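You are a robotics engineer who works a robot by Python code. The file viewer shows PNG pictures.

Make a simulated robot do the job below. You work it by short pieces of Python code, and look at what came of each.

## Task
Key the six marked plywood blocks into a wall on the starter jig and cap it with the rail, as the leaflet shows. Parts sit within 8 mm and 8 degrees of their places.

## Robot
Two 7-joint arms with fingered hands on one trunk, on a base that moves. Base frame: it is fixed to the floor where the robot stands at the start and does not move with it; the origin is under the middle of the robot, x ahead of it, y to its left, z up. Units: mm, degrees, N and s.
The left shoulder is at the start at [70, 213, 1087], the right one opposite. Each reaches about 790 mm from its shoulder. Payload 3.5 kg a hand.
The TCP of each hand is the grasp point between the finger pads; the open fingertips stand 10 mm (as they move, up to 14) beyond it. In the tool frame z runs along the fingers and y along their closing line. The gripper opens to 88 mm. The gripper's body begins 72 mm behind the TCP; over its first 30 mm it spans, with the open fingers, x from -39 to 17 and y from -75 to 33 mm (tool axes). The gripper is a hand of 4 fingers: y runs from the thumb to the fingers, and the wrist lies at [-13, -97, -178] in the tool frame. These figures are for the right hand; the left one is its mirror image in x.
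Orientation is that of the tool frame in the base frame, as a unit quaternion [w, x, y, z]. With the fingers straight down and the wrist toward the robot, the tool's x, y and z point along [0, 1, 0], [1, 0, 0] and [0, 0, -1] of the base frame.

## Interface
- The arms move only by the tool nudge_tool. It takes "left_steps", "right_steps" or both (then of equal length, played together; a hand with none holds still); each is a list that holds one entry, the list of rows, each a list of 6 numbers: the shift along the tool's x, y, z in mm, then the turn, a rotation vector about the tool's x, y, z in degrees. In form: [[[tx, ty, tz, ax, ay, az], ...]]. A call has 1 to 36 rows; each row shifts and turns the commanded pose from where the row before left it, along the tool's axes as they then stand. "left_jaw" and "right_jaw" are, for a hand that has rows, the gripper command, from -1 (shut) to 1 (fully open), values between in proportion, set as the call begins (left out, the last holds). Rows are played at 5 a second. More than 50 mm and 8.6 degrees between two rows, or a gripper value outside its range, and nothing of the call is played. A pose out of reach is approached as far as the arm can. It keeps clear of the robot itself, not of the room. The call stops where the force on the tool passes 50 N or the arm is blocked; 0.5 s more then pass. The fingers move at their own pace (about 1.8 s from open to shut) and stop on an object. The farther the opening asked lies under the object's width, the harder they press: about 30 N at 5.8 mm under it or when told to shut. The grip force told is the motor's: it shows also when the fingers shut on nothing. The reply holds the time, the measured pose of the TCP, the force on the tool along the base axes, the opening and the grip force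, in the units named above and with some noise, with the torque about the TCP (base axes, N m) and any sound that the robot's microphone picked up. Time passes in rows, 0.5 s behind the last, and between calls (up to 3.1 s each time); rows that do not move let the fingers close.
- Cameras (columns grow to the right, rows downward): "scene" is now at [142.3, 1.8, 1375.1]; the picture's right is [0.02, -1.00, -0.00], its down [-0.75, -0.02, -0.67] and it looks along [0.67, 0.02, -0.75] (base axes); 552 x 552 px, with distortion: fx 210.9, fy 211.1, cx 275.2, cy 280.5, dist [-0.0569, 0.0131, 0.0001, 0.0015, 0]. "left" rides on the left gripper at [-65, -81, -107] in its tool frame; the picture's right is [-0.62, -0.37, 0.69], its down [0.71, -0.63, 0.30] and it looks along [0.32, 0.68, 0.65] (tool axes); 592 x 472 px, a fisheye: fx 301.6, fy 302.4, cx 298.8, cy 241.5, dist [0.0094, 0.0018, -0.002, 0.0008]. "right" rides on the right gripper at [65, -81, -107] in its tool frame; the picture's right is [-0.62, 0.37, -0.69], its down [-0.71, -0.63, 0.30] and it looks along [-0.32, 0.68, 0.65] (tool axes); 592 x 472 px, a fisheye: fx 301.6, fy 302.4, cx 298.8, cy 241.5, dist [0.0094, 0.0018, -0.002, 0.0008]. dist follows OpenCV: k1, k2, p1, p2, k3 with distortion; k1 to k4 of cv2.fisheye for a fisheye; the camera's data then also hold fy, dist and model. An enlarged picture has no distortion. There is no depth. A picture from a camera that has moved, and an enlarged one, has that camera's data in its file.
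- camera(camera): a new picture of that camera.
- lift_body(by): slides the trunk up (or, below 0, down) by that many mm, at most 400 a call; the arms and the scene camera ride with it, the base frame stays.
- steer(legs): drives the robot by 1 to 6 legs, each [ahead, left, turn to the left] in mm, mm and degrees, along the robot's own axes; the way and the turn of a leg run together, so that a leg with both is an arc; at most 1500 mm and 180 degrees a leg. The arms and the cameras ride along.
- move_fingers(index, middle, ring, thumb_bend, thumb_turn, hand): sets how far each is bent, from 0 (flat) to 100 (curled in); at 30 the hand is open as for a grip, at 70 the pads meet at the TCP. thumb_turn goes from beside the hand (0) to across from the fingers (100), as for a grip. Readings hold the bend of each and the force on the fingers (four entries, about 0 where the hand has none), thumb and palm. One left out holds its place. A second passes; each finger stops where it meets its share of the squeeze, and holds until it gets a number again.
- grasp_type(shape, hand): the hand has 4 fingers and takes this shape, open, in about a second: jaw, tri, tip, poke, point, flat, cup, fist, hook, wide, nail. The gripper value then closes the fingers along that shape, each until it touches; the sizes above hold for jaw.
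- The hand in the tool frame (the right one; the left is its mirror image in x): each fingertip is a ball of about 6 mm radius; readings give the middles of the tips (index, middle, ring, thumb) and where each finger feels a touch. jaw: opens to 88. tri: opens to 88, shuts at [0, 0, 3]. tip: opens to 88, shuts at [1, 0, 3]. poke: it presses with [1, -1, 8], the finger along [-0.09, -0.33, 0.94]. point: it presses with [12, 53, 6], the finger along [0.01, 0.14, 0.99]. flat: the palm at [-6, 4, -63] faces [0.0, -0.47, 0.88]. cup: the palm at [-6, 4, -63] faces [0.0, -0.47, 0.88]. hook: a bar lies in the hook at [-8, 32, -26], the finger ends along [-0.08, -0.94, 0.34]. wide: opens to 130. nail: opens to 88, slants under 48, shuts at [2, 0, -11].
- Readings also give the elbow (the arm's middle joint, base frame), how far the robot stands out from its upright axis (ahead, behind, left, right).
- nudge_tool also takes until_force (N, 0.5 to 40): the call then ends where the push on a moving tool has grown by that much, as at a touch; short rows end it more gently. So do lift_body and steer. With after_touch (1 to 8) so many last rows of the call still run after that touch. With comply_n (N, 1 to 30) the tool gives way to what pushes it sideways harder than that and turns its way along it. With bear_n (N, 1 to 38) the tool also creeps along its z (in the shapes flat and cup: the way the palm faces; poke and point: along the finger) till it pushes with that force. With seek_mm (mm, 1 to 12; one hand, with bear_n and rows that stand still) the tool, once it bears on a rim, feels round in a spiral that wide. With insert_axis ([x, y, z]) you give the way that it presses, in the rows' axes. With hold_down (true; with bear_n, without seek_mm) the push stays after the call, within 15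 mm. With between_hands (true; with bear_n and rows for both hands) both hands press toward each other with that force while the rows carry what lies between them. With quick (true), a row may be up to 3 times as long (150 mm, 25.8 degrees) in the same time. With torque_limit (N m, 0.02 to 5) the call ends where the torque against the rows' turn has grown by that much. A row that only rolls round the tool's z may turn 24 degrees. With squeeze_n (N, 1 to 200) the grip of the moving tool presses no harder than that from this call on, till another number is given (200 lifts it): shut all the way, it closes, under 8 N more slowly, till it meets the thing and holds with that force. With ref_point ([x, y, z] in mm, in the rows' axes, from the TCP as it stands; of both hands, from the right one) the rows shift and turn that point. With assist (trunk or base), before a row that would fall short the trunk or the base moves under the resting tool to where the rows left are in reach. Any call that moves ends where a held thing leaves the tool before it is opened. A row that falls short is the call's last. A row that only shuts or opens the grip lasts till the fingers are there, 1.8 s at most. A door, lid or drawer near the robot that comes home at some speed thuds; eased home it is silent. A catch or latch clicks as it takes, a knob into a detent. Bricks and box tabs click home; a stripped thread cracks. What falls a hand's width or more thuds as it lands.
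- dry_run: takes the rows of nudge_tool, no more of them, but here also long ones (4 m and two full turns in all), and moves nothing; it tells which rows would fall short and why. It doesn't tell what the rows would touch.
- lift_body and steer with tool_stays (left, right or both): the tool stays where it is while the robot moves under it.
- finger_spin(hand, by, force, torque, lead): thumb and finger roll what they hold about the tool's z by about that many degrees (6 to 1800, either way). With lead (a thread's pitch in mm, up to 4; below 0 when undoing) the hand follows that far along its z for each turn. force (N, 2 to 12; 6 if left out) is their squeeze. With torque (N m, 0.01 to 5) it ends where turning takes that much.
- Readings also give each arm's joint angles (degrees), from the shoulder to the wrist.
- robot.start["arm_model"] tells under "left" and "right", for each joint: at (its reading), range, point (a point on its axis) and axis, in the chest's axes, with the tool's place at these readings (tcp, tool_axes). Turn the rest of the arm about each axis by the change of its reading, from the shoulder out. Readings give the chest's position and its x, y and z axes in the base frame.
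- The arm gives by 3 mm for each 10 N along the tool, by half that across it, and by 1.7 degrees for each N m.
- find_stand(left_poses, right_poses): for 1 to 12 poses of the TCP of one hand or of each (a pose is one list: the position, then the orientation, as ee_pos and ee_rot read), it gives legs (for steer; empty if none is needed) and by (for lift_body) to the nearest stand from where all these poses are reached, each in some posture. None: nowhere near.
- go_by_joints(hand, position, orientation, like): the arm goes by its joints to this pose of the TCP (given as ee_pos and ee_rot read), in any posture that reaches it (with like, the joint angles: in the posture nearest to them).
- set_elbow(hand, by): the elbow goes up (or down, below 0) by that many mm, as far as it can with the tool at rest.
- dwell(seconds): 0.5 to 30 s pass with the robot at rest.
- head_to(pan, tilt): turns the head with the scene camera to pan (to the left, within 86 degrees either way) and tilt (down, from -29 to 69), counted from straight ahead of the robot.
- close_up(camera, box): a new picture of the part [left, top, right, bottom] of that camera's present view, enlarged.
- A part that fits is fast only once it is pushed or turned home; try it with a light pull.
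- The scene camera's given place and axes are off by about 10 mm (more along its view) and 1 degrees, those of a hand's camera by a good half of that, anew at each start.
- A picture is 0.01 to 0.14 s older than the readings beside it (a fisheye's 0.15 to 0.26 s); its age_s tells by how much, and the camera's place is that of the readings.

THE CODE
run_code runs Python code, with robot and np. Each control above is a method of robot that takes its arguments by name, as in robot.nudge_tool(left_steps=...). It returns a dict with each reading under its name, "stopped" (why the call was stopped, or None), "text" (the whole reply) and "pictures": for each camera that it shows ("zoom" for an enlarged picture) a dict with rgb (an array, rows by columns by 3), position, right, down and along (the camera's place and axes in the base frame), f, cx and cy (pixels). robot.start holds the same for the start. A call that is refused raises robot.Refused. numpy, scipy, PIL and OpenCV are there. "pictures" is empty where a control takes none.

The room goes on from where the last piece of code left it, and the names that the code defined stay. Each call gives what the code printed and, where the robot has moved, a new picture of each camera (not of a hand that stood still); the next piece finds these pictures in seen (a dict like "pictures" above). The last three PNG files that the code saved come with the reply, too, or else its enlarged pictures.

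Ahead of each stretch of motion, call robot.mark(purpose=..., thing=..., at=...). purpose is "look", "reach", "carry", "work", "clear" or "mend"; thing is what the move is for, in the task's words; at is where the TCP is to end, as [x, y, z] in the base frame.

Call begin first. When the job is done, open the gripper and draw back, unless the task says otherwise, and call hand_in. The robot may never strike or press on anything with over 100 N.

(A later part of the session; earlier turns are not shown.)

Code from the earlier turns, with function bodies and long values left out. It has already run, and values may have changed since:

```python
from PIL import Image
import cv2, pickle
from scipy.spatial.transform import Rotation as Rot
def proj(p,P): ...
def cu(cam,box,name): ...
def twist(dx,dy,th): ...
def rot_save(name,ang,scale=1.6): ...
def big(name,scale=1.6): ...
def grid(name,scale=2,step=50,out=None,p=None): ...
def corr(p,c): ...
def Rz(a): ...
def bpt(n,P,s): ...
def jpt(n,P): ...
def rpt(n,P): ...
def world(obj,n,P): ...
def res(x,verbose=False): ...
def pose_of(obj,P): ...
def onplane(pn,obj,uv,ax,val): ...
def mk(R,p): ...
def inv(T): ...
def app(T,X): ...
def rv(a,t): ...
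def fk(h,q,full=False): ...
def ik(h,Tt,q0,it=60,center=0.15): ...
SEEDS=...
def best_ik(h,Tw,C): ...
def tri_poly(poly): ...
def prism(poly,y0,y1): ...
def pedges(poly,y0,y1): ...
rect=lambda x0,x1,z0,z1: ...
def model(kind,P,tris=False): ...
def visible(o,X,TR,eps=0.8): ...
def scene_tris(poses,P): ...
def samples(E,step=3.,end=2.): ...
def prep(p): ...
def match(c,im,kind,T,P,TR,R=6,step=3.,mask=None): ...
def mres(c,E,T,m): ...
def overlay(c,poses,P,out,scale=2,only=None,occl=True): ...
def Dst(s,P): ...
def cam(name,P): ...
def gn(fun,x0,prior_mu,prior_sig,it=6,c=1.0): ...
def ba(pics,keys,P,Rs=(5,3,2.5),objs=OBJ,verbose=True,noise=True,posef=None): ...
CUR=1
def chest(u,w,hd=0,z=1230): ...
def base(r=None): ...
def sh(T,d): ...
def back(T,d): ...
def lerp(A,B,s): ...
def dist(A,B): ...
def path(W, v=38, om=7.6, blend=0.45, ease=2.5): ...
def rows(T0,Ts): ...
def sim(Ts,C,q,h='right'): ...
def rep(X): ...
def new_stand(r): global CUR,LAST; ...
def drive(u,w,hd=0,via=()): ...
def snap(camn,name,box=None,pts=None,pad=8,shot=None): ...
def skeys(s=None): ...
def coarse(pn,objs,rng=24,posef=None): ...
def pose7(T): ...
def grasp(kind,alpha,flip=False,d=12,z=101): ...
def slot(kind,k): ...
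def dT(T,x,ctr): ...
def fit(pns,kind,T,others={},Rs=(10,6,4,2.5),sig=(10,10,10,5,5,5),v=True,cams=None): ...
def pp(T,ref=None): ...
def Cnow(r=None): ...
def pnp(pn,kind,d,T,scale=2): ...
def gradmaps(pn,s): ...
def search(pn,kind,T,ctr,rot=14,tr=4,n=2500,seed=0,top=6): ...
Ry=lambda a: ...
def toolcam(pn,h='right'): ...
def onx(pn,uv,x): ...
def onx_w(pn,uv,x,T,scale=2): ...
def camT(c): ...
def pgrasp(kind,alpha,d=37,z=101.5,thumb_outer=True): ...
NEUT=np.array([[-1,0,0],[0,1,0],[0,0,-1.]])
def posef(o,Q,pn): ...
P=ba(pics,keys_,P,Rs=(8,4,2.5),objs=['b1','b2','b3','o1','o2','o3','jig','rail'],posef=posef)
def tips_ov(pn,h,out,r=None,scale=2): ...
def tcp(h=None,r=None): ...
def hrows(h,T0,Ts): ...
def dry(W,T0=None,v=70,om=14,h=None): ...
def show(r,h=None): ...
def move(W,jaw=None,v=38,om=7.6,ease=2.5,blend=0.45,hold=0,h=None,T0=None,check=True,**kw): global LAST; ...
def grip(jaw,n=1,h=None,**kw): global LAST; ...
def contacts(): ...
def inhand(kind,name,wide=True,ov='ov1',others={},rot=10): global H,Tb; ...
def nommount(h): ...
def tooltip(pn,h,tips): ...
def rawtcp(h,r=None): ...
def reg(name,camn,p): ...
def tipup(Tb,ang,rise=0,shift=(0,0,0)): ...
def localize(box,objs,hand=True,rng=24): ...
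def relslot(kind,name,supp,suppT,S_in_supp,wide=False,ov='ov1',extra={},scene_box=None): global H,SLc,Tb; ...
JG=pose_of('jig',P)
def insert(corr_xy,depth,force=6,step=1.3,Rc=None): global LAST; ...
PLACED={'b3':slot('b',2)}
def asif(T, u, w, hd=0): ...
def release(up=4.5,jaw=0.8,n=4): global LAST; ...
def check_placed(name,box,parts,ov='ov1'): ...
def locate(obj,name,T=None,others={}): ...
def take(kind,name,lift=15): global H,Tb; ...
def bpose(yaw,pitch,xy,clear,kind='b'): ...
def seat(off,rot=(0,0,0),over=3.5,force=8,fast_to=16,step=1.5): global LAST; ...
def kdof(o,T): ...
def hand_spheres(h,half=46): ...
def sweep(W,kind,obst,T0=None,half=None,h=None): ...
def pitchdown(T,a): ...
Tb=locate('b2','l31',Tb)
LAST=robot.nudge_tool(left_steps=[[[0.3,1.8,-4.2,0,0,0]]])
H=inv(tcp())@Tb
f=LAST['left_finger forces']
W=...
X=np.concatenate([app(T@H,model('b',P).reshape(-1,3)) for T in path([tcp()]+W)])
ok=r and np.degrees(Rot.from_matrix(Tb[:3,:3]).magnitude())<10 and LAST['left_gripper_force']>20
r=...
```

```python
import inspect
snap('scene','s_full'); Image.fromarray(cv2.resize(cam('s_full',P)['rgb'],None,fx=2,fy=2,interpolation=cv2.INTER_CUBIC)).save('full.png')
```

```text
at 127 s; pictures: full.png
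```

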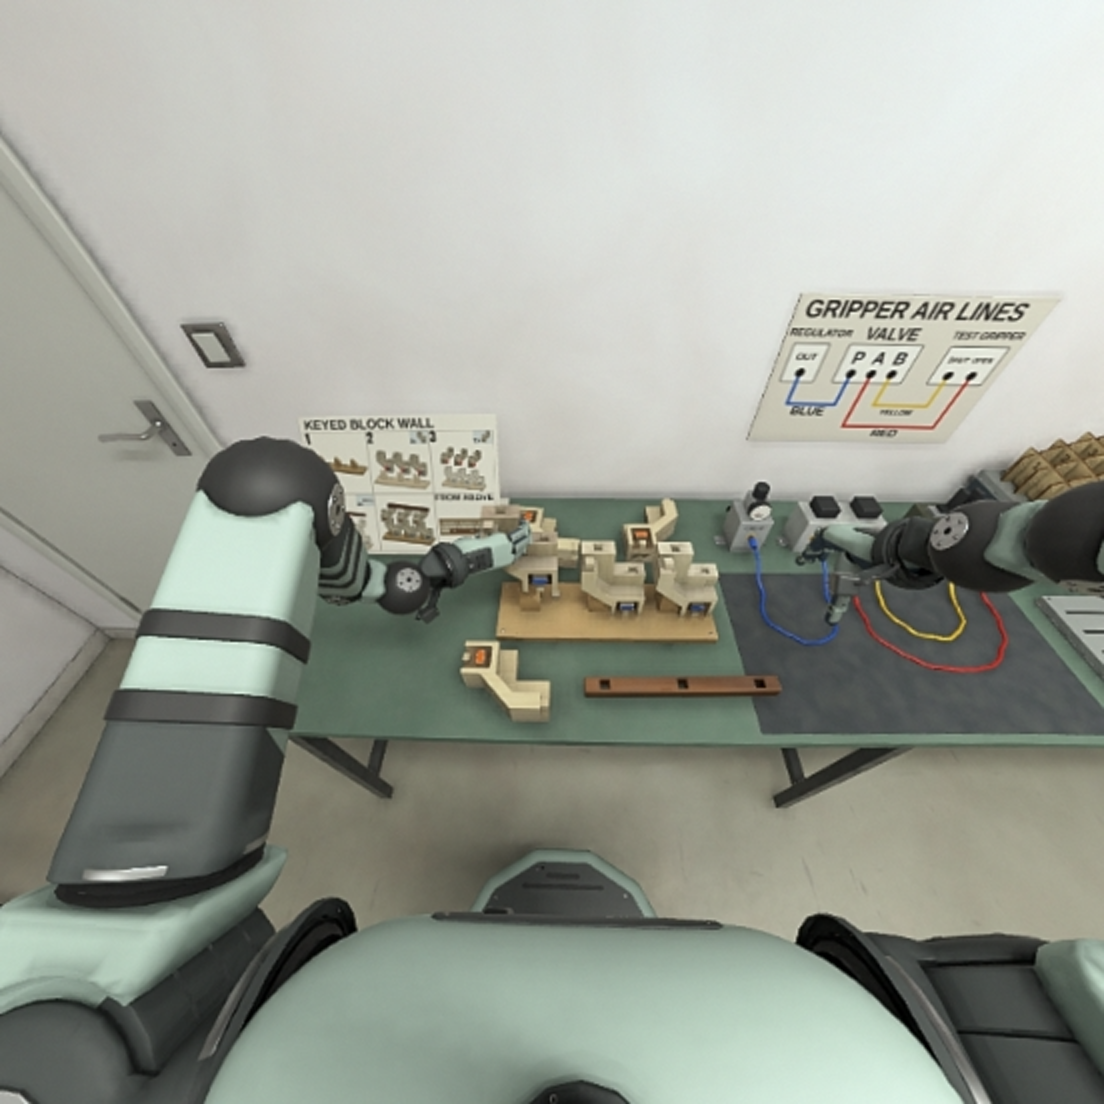

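```python
localize([222,245,398,368],['jig','rail','o1'])
print(tcp()[:3,3], pp(tcp()@H))
obst={'o1':pose_of('o1',P),'o2':pose_of('o2',P),'jig':JG,**PLACED}
overlay(cam('cL%d'%CUR,P),{**obst,'rail':pose_of('rail',P),'o3':pose_of('o3',P),'b2':tcp()@H},P,'ov2')
SL_=slot('b',0); A=sh(SL_,[1.2,0,37])@inv(H)
print(A[:3,3],dist(tcp(),A))
print(sweep([A],'b',obst)); print(sweep([SL_@inv(H)],'b',obst,T0=A))
print(dry([A,SL_@inv(H)]))
Tq=SL_@inv(H); print(app(Tq,[-65,-92,-117]))
```

```text
coarse 0.0 0.0 0
cL9 ['jig 0.22(575)', 'rail 0.09(335)', 'o1 0.15(355)']
hL9 ['jig 0.32(192)']
[2.22, -5.31, -0.14] [  19.94 -635.35]
[ -86.    -20.61 1021.  ] p [-26.55 -30.92 916.06] rot [-1.61  0.48  1.52]
[-58.87  -6.06 958.94] (np.float64(69.27755754224277), np.float64(2.2637779324198566))
part,fingers,camera,body: {'o1': [96, 129, 41, 103], 'o2': [76, 134, 247, 197], 'jig': [5, 69, 98, 93], 'b3': [150, 198, 322, 217], 'b1': [14, 63, 194, 89]}
part,fingers,camera,body: {'o1': [93, 103, 4, 66], 'o2': [75, 112, 240, 177], 'jig': [0, 36, 67, 60], 'b3': [150, 198, 322, 215], 'b1': [15, 63, 194, 83]}
2 rows: every row is in reach
[-159.78 -130.5   891.1 ]
at 127 s; pictures: scene, ov2.png
```

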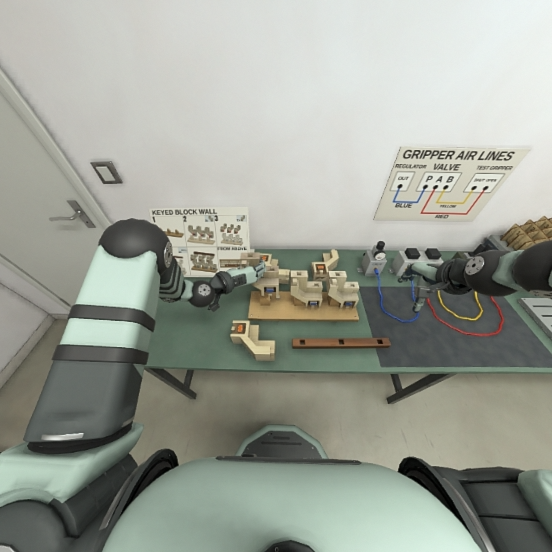

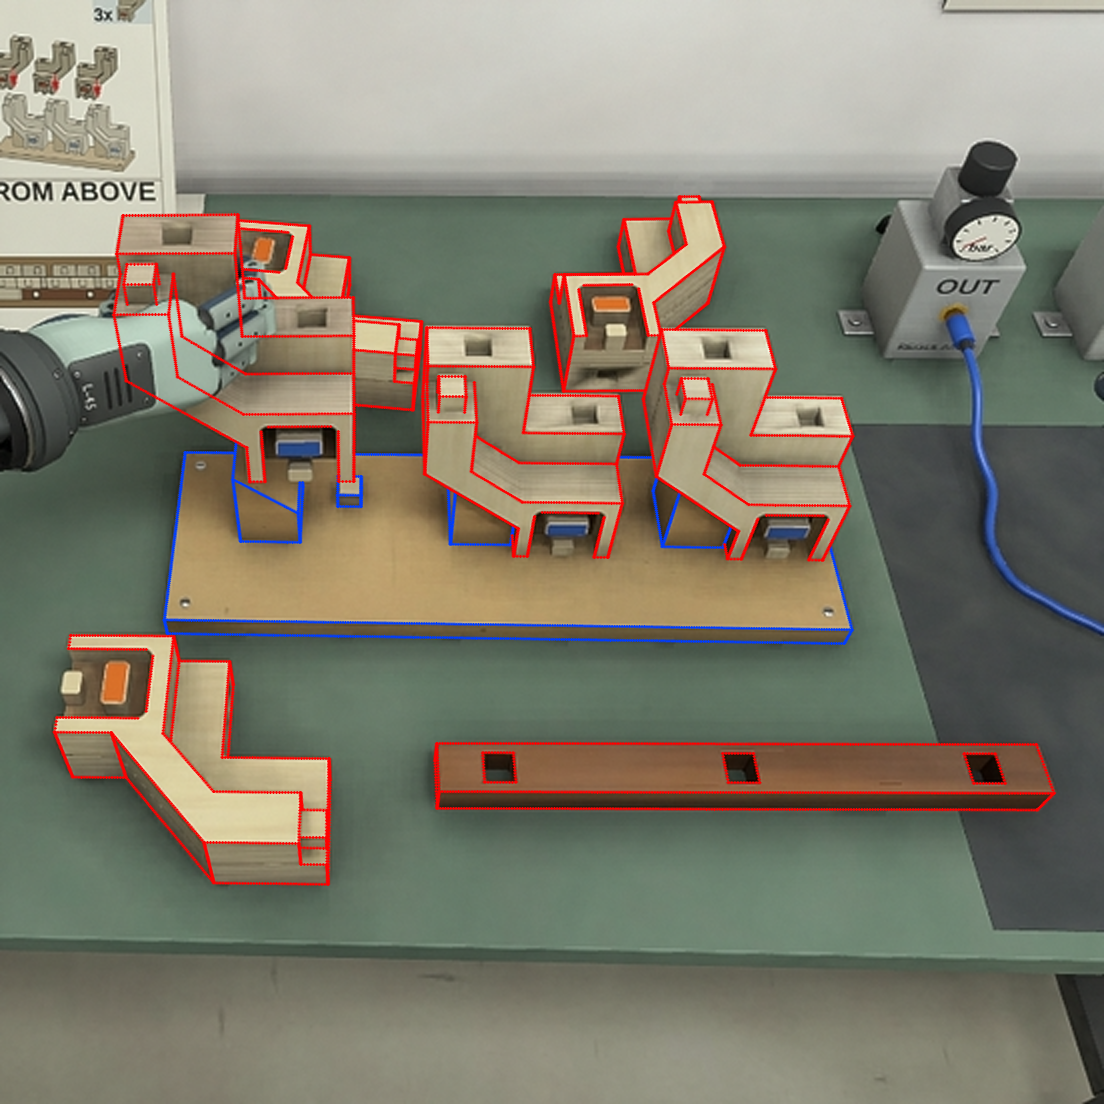

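```python
snap('scene','zc',[180,255,270,335]); c=cam('zc',P)
im=cv2.resize(c['rgb'],None,fx=2,fy=2,interpolation=cv2.INTER_CUBIC)
T=tcp()
for p,r in [([-65,-81,-107],2),([-65,-92,-117],28)]:
    X=app(T,p); uv=proj(c,X[None])[0]; uv2=proj(c,(X+c['right']*r)[None])[0]
    cv2.circle(im,tuple(int(x) for x in (uv+0.5)*2),int(2*np.linalg.norm(uv2-uv)),(255,0,0),1)
Image.fromarray(im).save('ov1.png')
snap('scene','zc2',[395,245,475,325]); c=cam('zc2',P)
im=cv2.resize(c['rgb'],None,fx=2,fy=2,interpolation=cv2.INTER_CUBIC)
T=tcp('right')
for p,r in [([65,-81,-107],2),([65,-92,-117],28)]:
    X=app(T,p); uv=proj(c,X[None])[0]; uv2=proj(c,(X+c['right']*r)[None])[0]
    cv2.circle(im,tuple(int(x) for x in (uv+0.5)*2),int(2*np.linalg.norm(uv2-uv)),(255,0,0),1)
Image.fromarray(im).save('ov2.png')
```

```text
at 127 s; pictures: ov1.png, ov2.png
```

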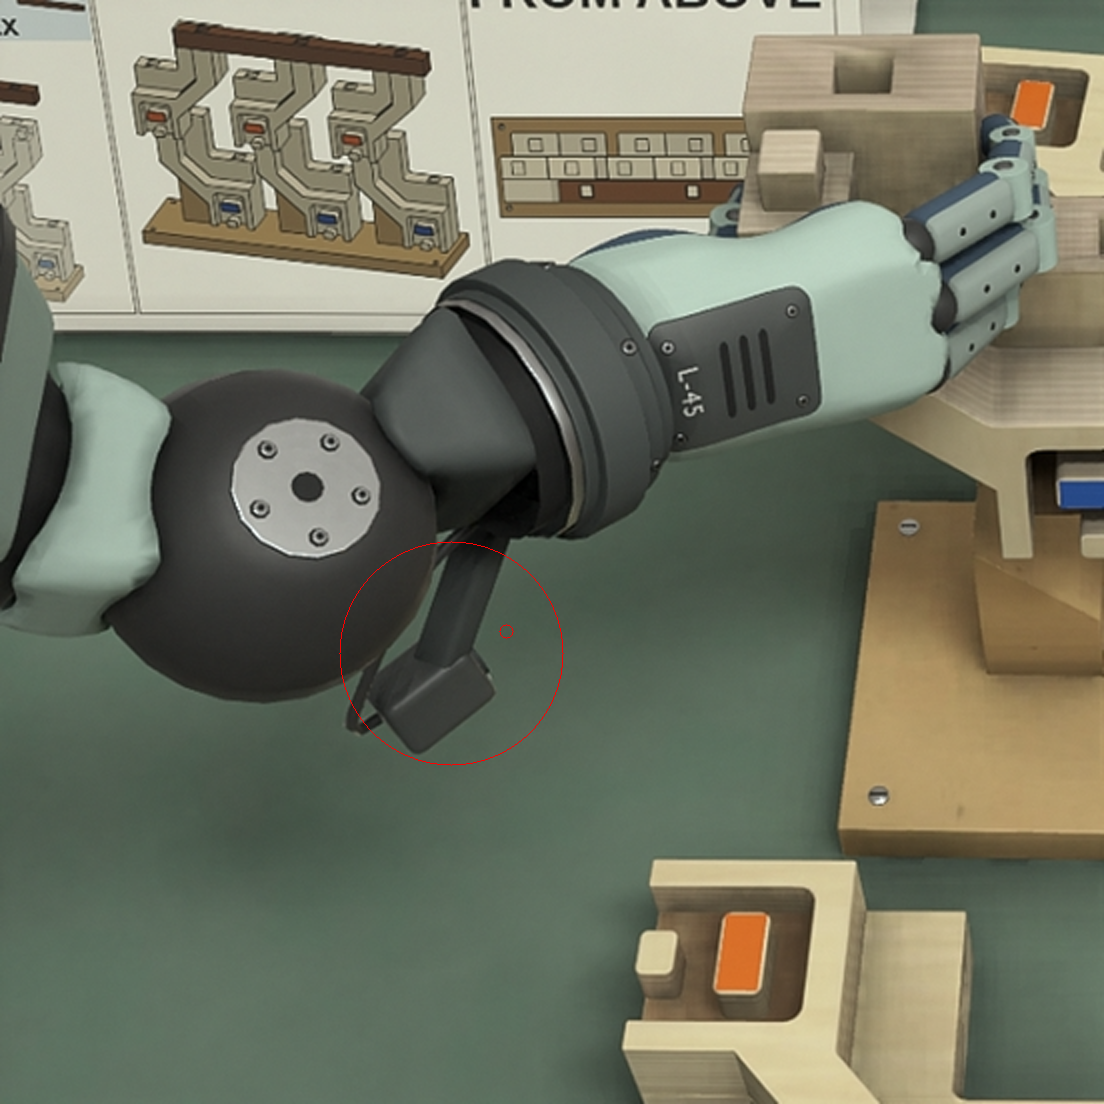

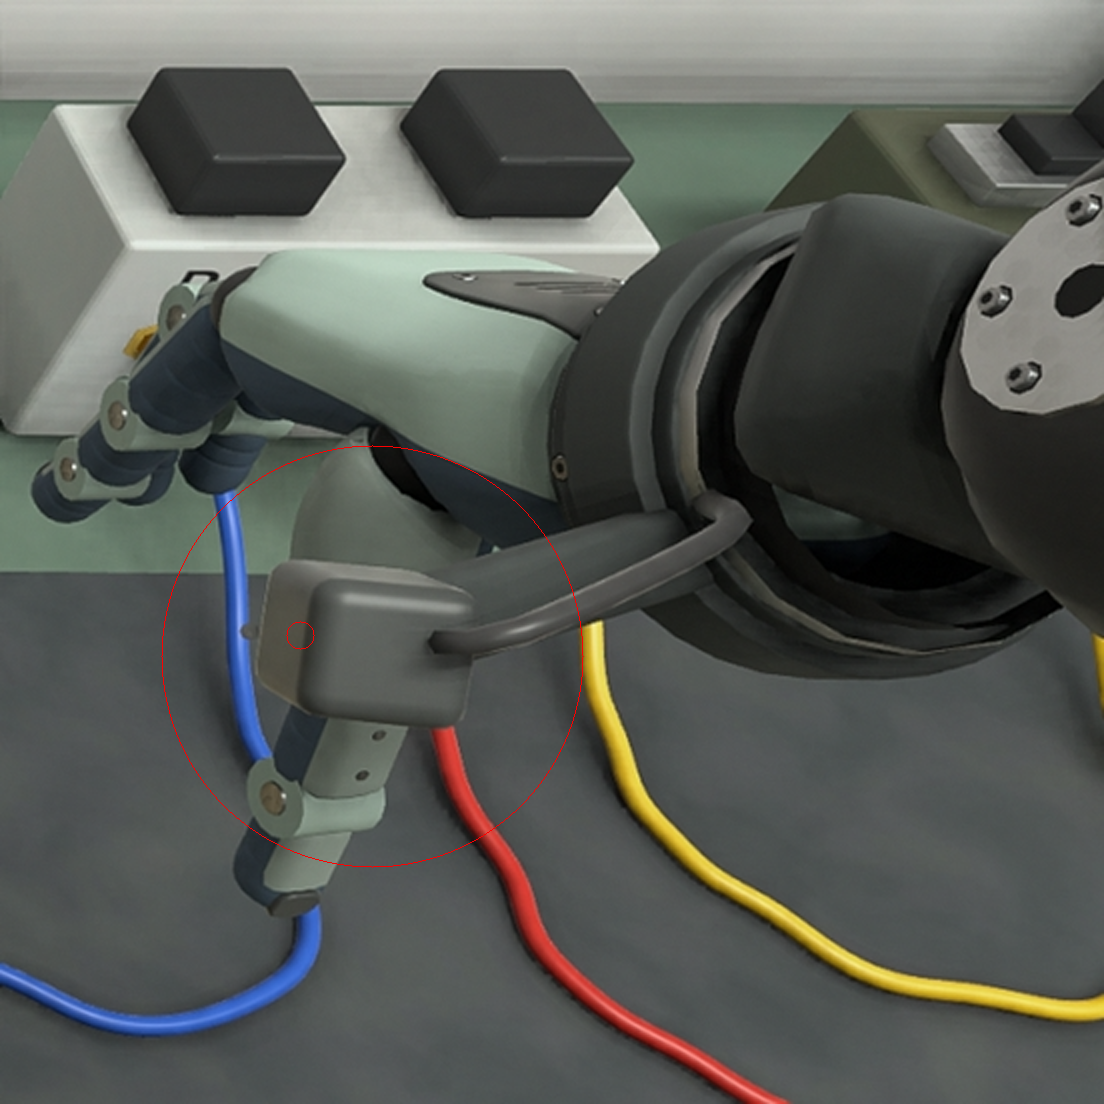

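```python
robot.mark(purpose='carry',thing='third blue block onto the left peg of the jig',at=rep((SL_@inv(H))[:3,3]))
r=move([sh(A,[0,0,35]),A],v=18,om=4,hold=1)
relslot('b','pl3','jig',JG,inv(JG)@SL_,scene_box=[240,245,320,330],extra=PLACED)
```

```text
t 129.1 stop: None | tcp [-59.1   -6.33 959.2 ] F [ 0.19 -0.47 -4.2 ] Tq [-0.    0.07 -0.01] w 67.3 gf 29.9 meanF 
  fingers [17.3, 7.4, 4.4, 0.0, 29.8, 0.0] tips [[-4.6, 33.9, 4.3], [8.6, 35.5, 3.7], [22.8, 35.4, 0.9], [-0.4, -32.8, 4.9]] q [101.9, -2.0, -11.8, 84.9, -68.3, 41.4, -131.3] chest z 1226.8
   ['left_touch: [[-4.5, 31.1, 3.8], [9.8, 32.1, 3.6], [22.2, 31.3, 0.9], [0.2, -29.0, 4.9]]']
  rows 7 err to goal [-0.23 -0.27  0.26] 0.22
fit b dx [ 0.27  0.14  0.54 -0.22 -0.52  0.12] sd [0.1  0.12 0.07 0.11 0.09 0.09] [('pl3', 365, 437, 0.26)]
fit j dx [ 0.43 -1.4   1.61 -0.21  0.1  -0.22] sd [0.29 0.16 0.2  0.13 0.05 0.06] [('pl3', 306, 318, 0.18)]
HAND: in-hand turn [-0.04 -0.18 -0.55] | mortise off [ 1.36  0.46 36.24] rot [-0.14 -0.57  0.5 ]
contacts [[-28.8, 8.8, 100.1], [-28.0, 12.8, 113.9], [-29.2, 14.0, 126.5], [-88.7, 15.6, 102.1]]
tips [[-26.0, 9.0, 100.0], [-24.6, 12.3, 112.8], [-25.1, 13.9, 127.2], [-92.5, 15.7, 101.4]]
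fit j dx [ 2.22 -1.03  1.07 -0.02 -0.04 -0.04] sd [0.08 0.4  0.66 0.13 0.11 0.07] [('pl3s', 417, 445, 0.16)]
fit b dx [ 0.2   0.77  0.23 -0.34  0.19 -0.06] sd [0.05 0.24 0.27 0.13 0.07 0.14] [('pl3s', 388, 524, 0.39)]
SCENE: mortise off [ 1.29  0.66 36.22] rot [-0.49 -0.37  0.45]
at 129 s; pictures: scene, left, ov1.png, ov2.png
```

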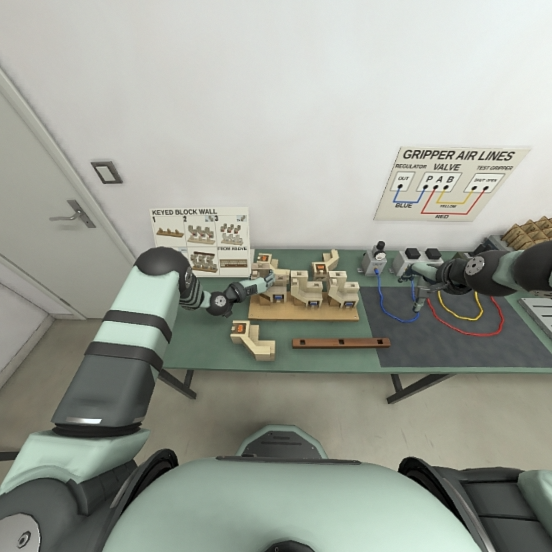

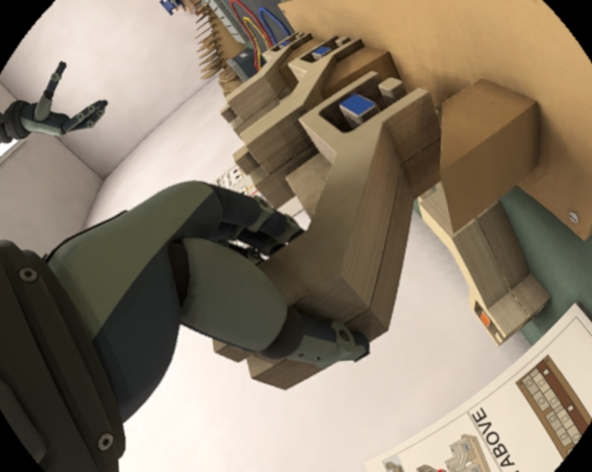

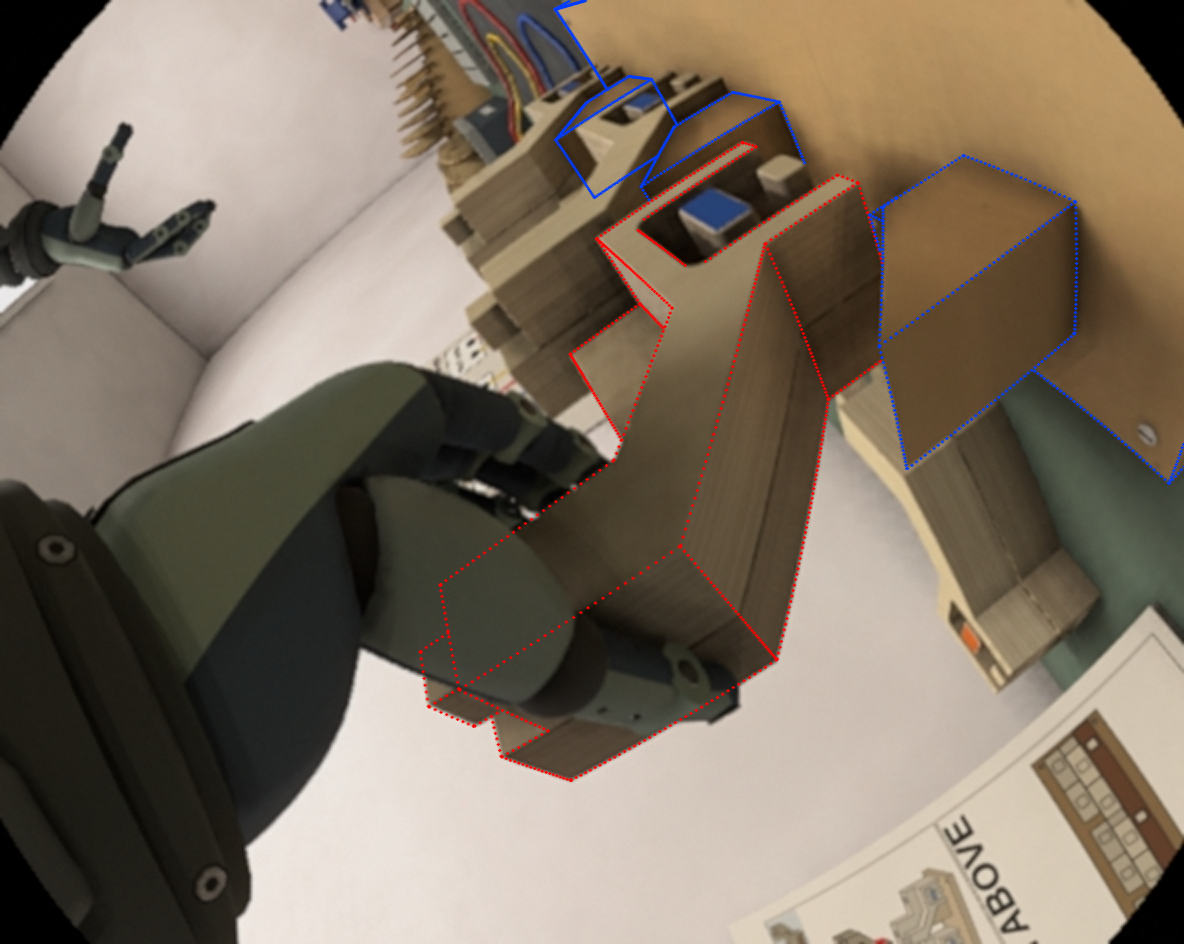

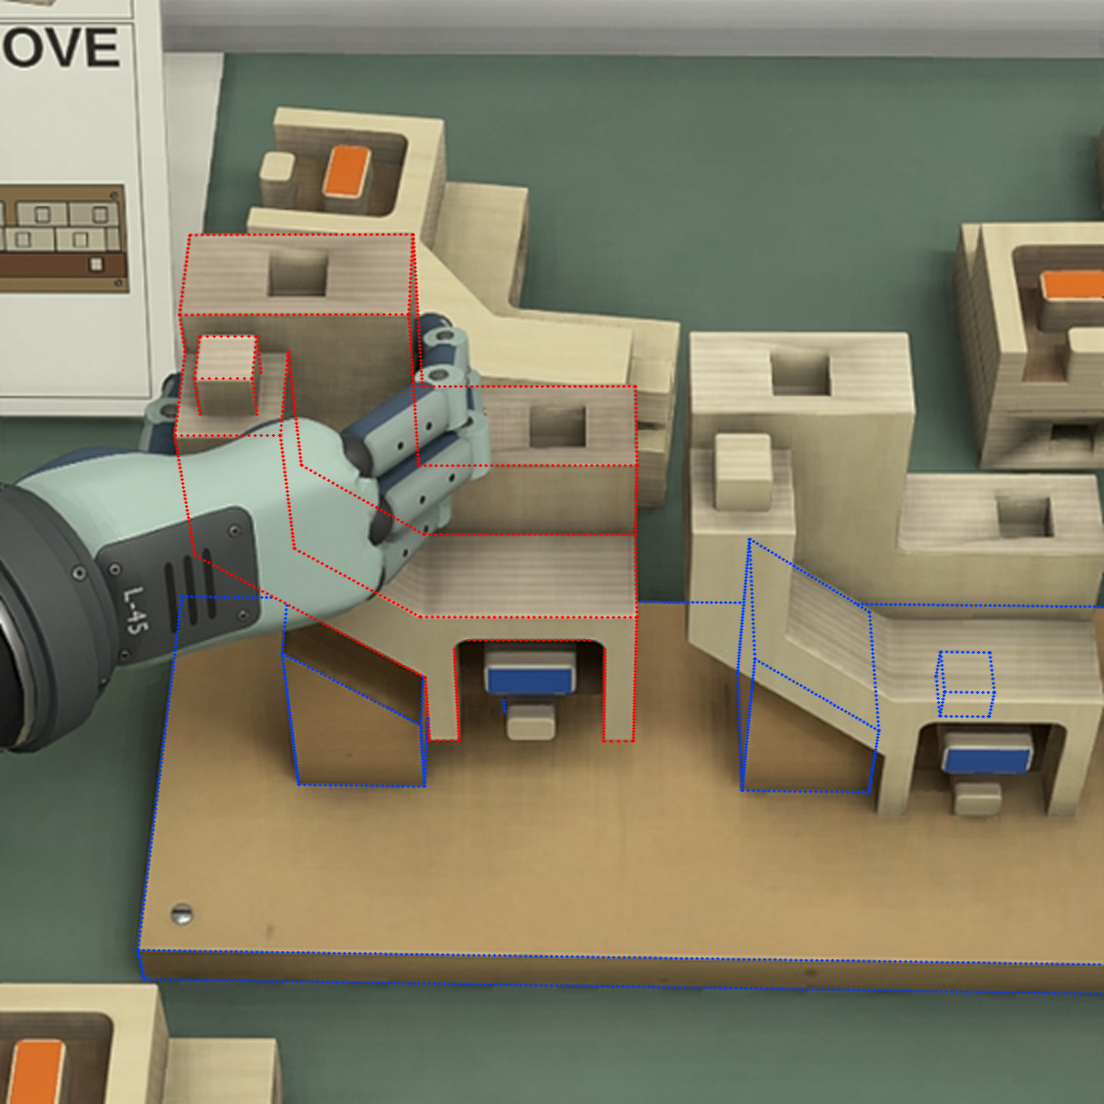

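```python
robot.mark(purpose='work',thing='press the third blue block home on the left peg',at=rep((SL_@inv(H))[:3,3]))
seat([1.2,0.5,36.2],rot=(-0.3,-0.5,0.5),over=4.5,force=9)
relslot('b','pl3b','jig',JG,inv(JG)@SL_,scene_box=[240,245,320,330],extra=PLACED)
```

```text
t 133.9 stop: None | tcp [-58.58  -7.45 922.9 ] F [-1.99  1.35  2.5 ] Tq [-0.09  0.    0.02] w 66.7 gf 29.8 meanF [-1.9   1.65  3.96]
  fingers [16.4, 7.1, 3.7, 0.1, 29.5, 0.0] tips [[-4.6, 33.9, 4.3], [8.6, 35.5, 3.7], [22.8, 35.4, 0.9], [1.5, -32.3, 4.3]] q [94.7, -1.2, -11.6, 77.9, -68.2, 41.8, -132.1] chest z 1226.8
   ['left_touch: [[-4.9, 30.8, 3.9], [9.0, 31.4, 4.2], [23.7, 32.4, 0.6], [0.5, -29.1, 5.2]]']
  moved [  0.52  -1.12 -36.3 ]
fit b dx [-0.17  0.13  0.85  0.38  0.04 -0.19] sd [0.1  0.12 0.07 0.12 0.1  0.09] [('pl3b', 315, 379, 0.26)]
fit j dx [ 1.4  -1.66  1.62 -0.08  0.06 -0.26] sd [0.12 0.1  0.16 0.12 0.05 0.03] [('pl3b', 478, 547, 0.19)]
HAND: in-hand turn [-0.17  0.37  0.13] | mortise off [0.5  0.51 0.8 ] rot [ 0.56 -0.29 -0.12]
contacts [[-29.0, 8.8, 98.8], [-28.6, 13.3, 111.9], [-28.1, 14.3, 127.1], [-88.7, 15.8, 101.3]]
tips [[-25.9, 9.0, 99.1], [-24.5, 12.4, 111.9], [-25.0, 14.1, 126.2], [-91.9, 15.5, 102.4]]
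fit j dx [ 2.25 -1.03  0.94  0.01 -0.06 -0.05] sd [0.1  0.44 0.73 0.14 0.15 0.09] [('pl3bs', 346, 385, 0.17)]
fit b dx [-0.14 -0.06  0.22 -0.36  0.39  0.02] sd [0.05 0.23 0.27 0.12 0.06 0.13] [('pl3bs', 392, 524, 0.35)]
SCENE: mortise off [-0.24 -0.08  0.64] rot [ 0.2   0.1  -0.11]
at 134 s; pictures: scene, left, ov1.png, ov2.png
```

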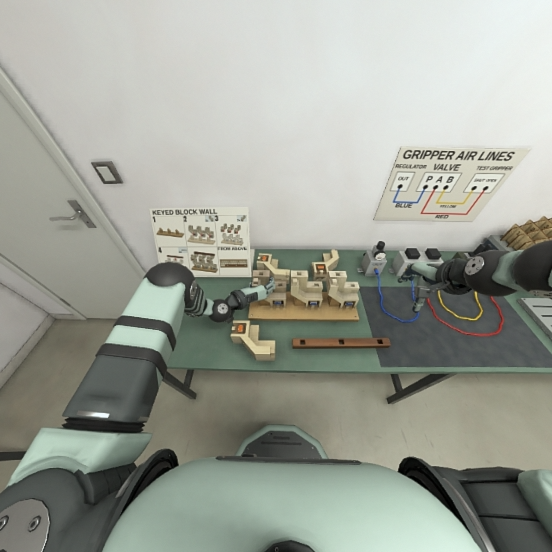

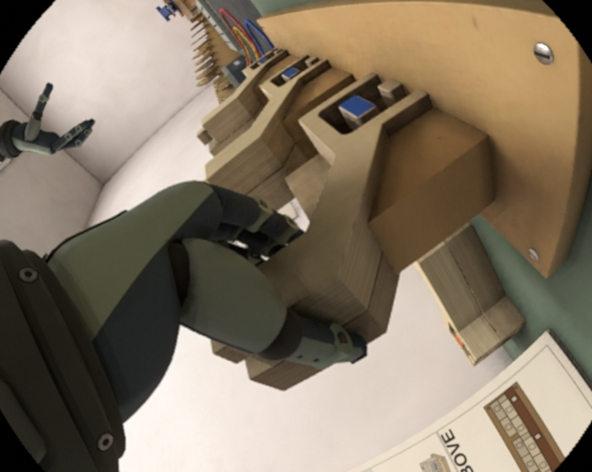

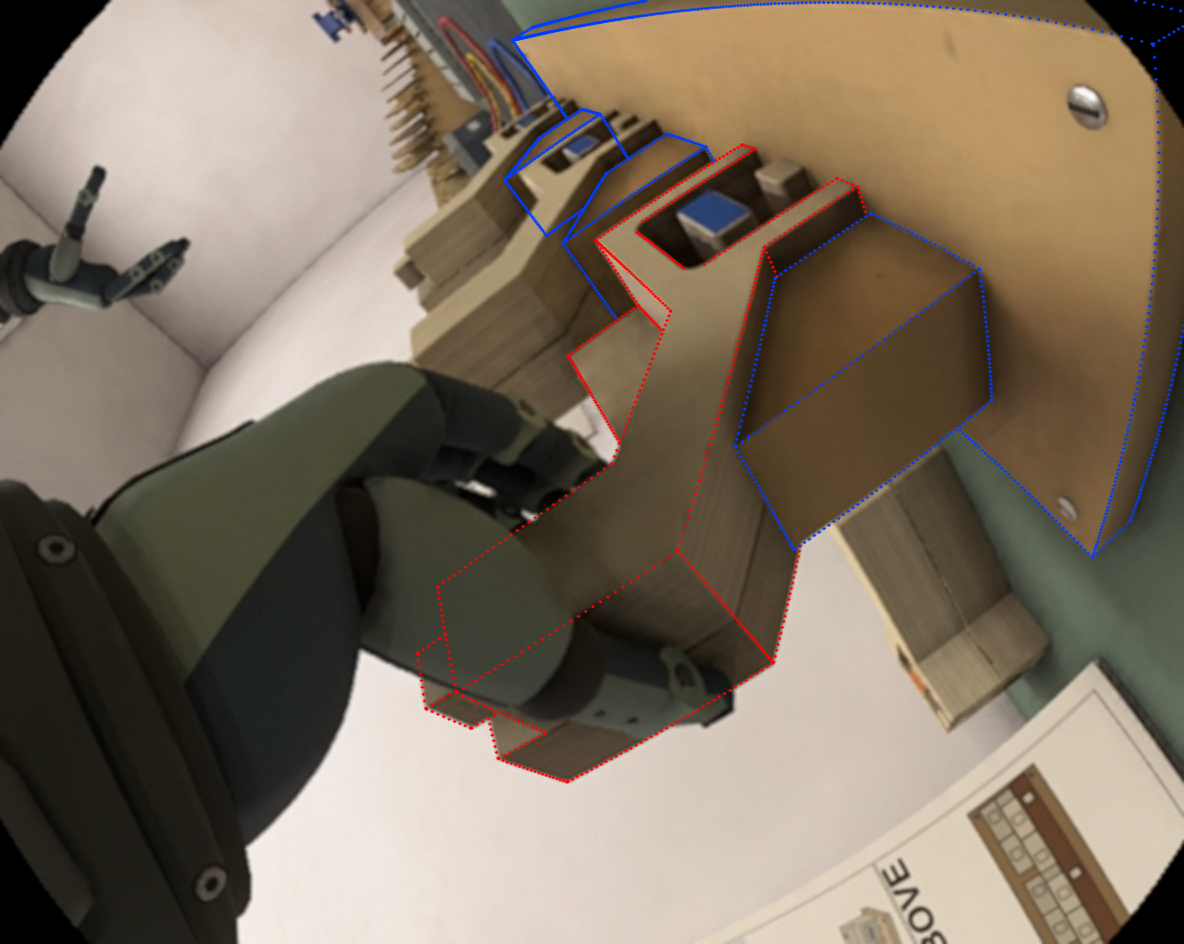

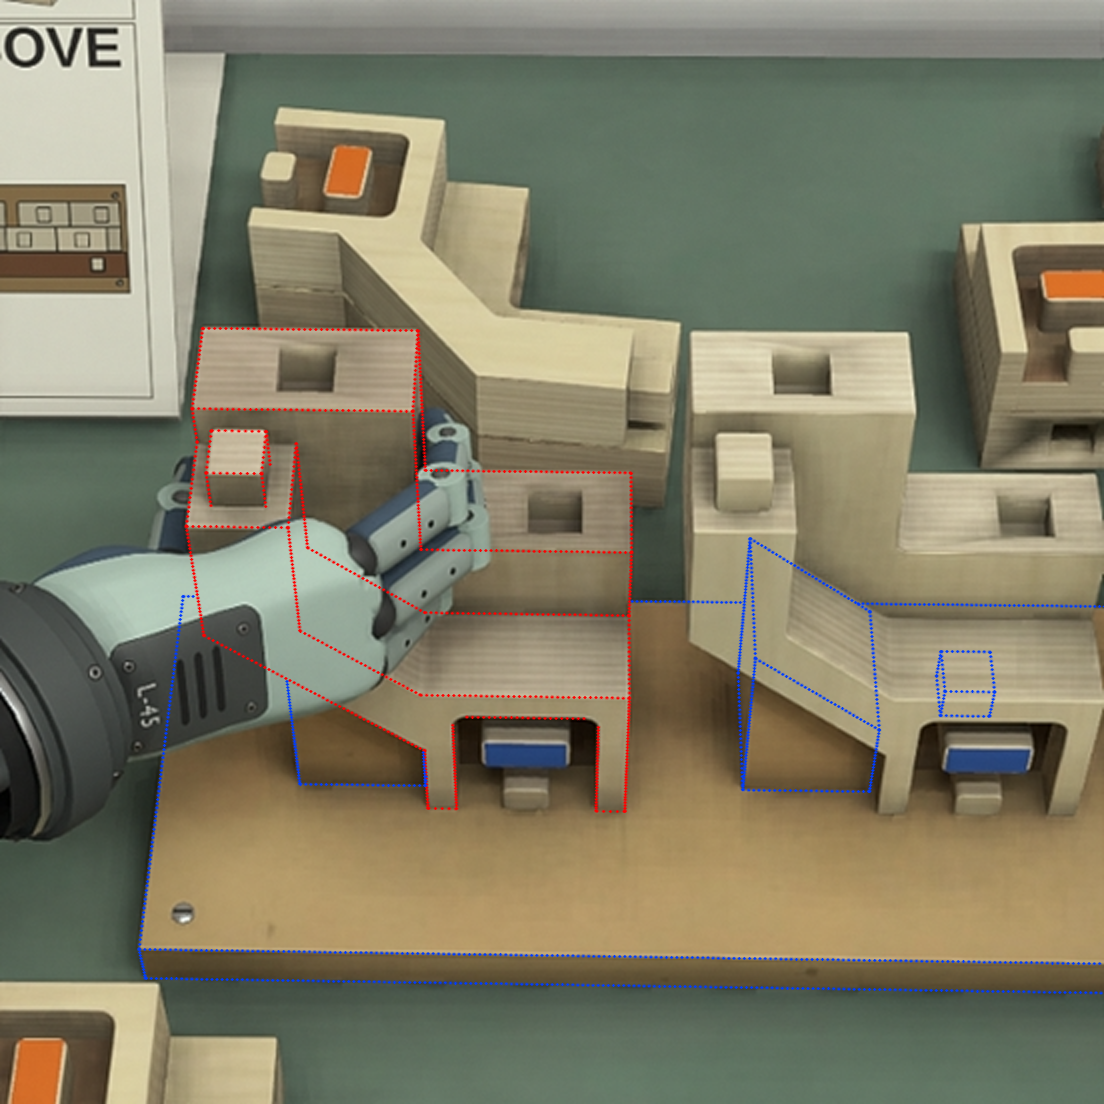

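```python
PLACED['b2']=slot('b',0)
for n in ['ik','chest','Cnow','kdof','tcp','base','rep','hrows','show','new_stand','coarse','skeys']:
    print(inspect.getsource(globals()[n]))
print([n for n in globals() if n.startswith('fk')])
am=robot.start['arm_model']['right']; print(am)
print(SEEDS, NEUT)
print({k:LAST[k] for k in LAST if k not in('text','pictures')})
```

```text
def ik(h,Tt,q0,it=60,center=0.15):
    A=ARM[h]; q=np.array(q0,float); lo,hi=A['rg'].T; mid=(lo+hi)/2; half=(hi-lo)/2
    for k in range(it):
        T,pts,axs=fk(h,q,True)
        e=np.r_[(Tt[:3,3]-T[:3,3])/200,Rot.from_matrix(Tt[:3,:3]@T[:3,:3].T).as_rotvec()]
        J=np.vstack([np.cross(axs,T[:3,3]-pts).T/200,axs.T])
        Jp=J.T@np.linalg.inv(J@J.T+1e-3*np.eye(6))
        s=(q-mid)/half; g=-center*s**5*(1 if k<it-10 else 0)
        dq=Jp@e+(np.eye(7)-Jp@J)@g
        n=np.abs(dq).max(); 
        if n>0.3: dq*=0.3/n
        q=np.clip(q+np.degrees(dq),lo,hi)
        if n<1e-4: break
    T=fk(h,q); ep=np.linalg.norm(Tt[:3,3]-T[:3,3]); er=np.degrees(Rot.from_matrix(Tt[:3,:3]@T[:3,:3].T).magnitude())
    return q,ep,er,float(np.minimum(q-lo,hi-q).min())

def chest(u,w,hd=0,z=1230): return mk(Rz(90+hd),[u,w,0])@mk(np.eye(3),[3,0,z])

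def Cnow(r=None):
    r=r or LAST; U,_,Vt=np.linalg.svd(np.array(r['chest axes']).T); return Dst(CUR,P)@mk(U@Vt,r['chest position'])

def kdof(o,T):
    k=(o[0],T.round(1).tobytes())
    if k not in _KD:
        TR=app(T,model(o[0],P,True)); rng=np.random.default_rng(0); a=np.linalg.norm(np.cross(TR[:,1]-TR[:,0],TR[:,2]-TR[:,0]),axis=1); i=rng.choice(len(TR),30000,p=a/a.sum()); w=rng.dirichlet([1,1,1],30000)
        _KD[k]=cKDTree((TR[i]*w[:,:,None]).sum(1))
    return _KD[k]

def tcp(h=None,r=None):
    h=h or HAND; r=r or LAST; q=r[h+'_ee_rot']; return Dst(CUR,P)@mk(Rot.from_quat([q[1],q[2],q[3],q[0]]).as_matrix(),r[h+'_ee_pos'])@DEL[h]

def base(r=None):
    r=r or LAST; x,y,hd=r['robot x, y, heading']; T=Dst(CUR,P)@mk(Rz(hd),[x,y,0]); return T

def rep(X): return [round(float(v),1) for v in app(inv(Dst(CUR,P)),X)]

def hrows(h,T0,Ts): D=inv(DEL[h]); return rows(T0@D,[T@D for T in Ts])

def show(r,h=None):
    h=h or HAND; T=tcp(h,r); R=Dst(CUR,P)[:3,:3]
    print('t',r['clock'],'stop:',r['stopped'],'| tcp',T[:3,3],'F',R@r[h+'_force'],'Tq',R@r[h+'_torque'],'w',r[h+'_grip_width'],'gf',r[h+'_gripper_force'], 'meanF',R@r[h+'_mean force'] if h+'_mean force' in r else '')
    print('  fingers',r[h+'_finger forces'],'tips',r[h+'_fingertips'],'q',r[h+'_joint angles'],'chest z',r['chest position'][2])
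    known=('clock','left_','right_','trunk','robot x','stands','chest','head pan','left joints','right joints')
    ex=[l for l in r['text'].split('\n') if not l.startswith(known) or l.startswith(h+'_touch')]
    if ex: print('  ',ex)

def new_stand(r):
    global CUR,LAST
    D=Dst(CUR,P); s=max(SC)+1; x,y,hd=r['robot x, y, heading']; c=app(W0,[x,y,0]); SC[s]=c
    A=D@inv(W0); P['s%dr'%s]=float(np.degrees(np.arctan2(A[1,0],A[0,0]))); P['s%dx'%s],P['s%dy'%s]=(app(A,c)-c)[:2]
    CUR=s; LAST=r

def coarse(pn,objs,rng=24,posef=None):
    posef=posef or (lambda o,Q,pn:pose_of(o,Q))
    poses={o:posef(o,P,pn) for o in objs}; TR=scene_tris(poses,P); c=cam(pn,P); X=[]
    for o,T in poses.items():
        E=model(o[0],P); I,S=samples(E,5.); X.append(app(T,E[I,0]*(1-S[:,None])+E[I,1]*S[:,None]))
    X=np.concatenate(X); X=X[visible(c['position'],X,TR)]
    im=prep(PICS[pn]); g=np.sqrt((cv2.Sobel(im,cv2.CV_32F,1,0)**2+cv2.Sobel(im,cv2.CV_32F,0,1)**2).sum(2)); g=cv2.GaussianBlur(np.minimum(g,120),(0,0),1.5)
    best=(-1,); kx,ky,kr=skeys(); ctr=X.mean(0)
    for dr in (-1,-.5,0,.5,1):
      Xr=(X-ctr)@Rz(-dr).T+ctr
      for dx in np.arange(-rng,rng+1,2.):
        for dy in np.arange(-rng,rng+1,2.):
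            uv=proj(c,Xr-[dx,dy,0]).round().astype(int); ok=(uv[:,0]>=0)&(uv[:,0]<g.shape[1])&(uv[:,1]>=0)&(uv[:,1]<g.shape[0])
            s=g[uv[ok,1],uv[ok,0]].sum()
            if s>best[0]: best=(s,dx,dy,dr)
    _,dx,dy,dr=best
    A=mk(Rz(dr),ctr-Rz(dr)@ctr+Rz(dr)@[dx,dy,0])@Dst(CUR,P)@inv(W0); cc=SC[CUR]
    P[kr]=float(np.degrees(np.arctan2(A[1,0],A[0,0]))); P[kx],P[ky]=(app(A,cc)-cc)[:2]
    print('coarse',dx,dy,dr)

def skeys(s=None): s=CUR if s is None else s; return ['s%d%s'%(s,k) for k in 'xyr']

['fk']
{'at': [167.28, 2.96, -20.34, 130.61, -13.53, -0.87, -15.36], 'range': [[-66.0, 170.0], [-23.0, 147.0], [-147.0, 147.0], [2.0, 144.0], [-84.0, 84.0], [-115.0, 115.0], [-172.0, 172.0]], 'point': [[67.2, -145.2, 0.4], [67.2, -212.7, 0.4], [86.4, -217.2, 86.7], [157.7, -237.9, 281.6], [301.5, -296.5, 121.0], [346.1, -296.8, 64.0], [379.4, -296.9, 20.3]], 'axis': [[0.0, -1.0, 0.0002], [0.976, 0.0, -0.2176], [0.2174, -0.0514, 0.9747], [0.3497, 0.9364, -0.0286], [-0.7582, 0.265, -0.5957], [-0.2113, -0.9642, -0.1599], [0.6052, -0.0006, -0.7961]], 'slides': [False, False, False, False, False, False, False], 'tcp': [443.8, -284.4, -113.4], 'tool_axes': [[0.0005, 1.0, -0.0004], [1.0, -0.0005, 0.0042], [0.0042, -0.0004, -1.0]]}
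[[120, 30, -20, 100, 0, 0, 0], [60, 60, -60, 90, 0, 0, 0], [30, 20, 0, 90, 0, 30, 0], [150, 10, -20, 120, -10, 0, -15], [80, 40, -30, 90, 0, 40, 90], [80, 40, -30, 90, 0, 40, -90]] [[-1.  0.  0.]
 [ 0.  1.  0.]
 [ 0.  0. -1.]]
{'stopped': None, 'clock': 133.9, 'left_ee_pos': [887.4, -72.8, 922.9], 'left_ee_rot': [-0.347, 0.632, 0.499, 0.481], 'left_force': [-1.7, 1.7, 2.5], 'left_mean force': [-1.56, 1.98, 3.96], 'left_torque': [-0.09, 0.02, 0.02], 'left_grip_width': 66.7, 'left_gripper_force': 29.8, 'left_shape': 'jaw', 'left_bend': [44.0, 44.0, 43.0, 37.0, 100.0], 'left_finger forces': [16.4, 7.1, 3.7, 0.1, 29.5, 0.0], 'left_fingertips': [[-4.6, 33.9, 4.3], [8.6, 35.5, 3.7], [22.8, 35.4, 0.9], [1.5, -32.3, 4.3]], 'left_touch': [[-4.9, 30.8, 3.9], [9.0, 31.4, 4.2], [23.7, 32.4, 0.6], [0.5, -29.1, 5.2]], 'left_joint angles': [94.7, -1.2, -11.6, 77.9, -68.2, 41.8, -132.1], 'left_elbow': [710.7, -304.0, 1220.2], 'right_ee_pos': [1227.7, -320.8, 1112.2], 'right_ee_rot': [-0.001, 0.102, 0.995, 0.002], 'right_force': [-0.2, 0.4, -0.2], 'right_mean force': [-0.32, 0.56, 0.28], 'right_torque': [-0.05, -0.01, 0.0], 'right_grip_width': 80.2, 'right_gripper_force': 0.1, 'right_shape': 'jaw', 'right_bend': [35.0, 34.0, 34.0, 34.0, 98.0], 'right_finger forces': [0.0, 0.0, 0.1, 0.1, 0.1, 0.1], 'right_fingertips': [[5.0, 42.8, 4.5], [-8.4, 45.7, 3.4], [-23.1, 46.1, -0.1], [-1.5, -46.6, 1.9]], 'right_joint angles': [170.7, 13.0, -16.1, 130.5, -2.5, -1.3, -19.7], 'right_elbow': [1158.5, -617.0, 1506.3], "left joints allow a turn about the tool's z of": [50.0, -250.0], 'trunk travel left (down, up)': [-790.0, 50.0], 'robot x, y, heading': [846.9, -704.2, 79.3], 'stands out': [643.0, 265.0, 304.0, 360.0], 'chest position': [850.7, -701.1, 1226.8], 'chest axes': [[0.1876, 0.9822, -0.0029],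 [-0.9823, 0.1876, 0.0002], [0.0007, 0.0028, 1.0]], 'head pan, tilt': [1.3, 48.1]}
at 134 s; pictures: none, as the robot has not moved
```

```python
def hand_spheres(h,half=46):
    s=-1 if h=='left' else 1
    F=[[s*x,y,z,6.5] for x in(5,-9,-23) for y,z in((half,3),(half+1,-11),(max(half-3,38),-29),(36,-45))]+[[0,-half,2,7],[0,-half-2,-17,8],[0,-44,-41,11]]
    w=np.array([-s*13,-97,-178.]); a=np.array([0,0.605,0.796]); b=np.array([0,0.796,-0.605]); ex=np.array([1.,0,0])
    Bd=[[*w,42]]
    for sv in (58,80):
        for t in np.arange(0,360,30): Bd.append([*(w+a*sv+26*(np.cos(np.radians(t))*ex+np.sin(np.radians(t))*b)),11])
    Bd+=[[-s*10,-25,-90,26],[-s*10,12,-72,20],[-s*10,-5,-82,22],[s*2,-35,-65,18]]
    return np.array(F),np.array([[s*66,-88,-114,17.],[s*68,-97,-123,12.],[s*40,-80,-120,10]]),np.array(Bd)
def arm_spheres(h,q,C):
    T,pts,axs=fk(h,q,True); p=app(C,pts)
    S=[[*(p[4]+(p[5]-p[4])*t),40] for t in (0,.33,.66)]+[[*(p[3]+(p[4]-p[3])*t),48] for t in np.linspace(0,.9,7)]
    return np.array(S)
snap('scene','zc',[130,240,290,360]); c=cam('zc',P)
im=cv2.resize(c['rgb'],None,fx=2,fy=2,interpolation=cv2.INTER_CUBIC); T=tcp()
SP=[np.c_[app(T,s[:,:3]),s[:,3]] for s in hand_spheres('left',34)]+[arm_spheres('left',LAST['left_joint angles'],Cnow())]
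for s in np.concatenate(SP):
    X=s[:3]; uv=proj(c,X[None])[0]; uv2=proj(c,(X+c['right']*s[3])[None])[0]
    cv2.circle(im,tuple(int(x) for x in (uv+0.5)*2),int(2*np.linalg.norm(uv2-uv)),(255,0,0),1)
Image.fromarray(im).save('ov1.png')
```

```text
at 134 s; pictures: ov1.png
```

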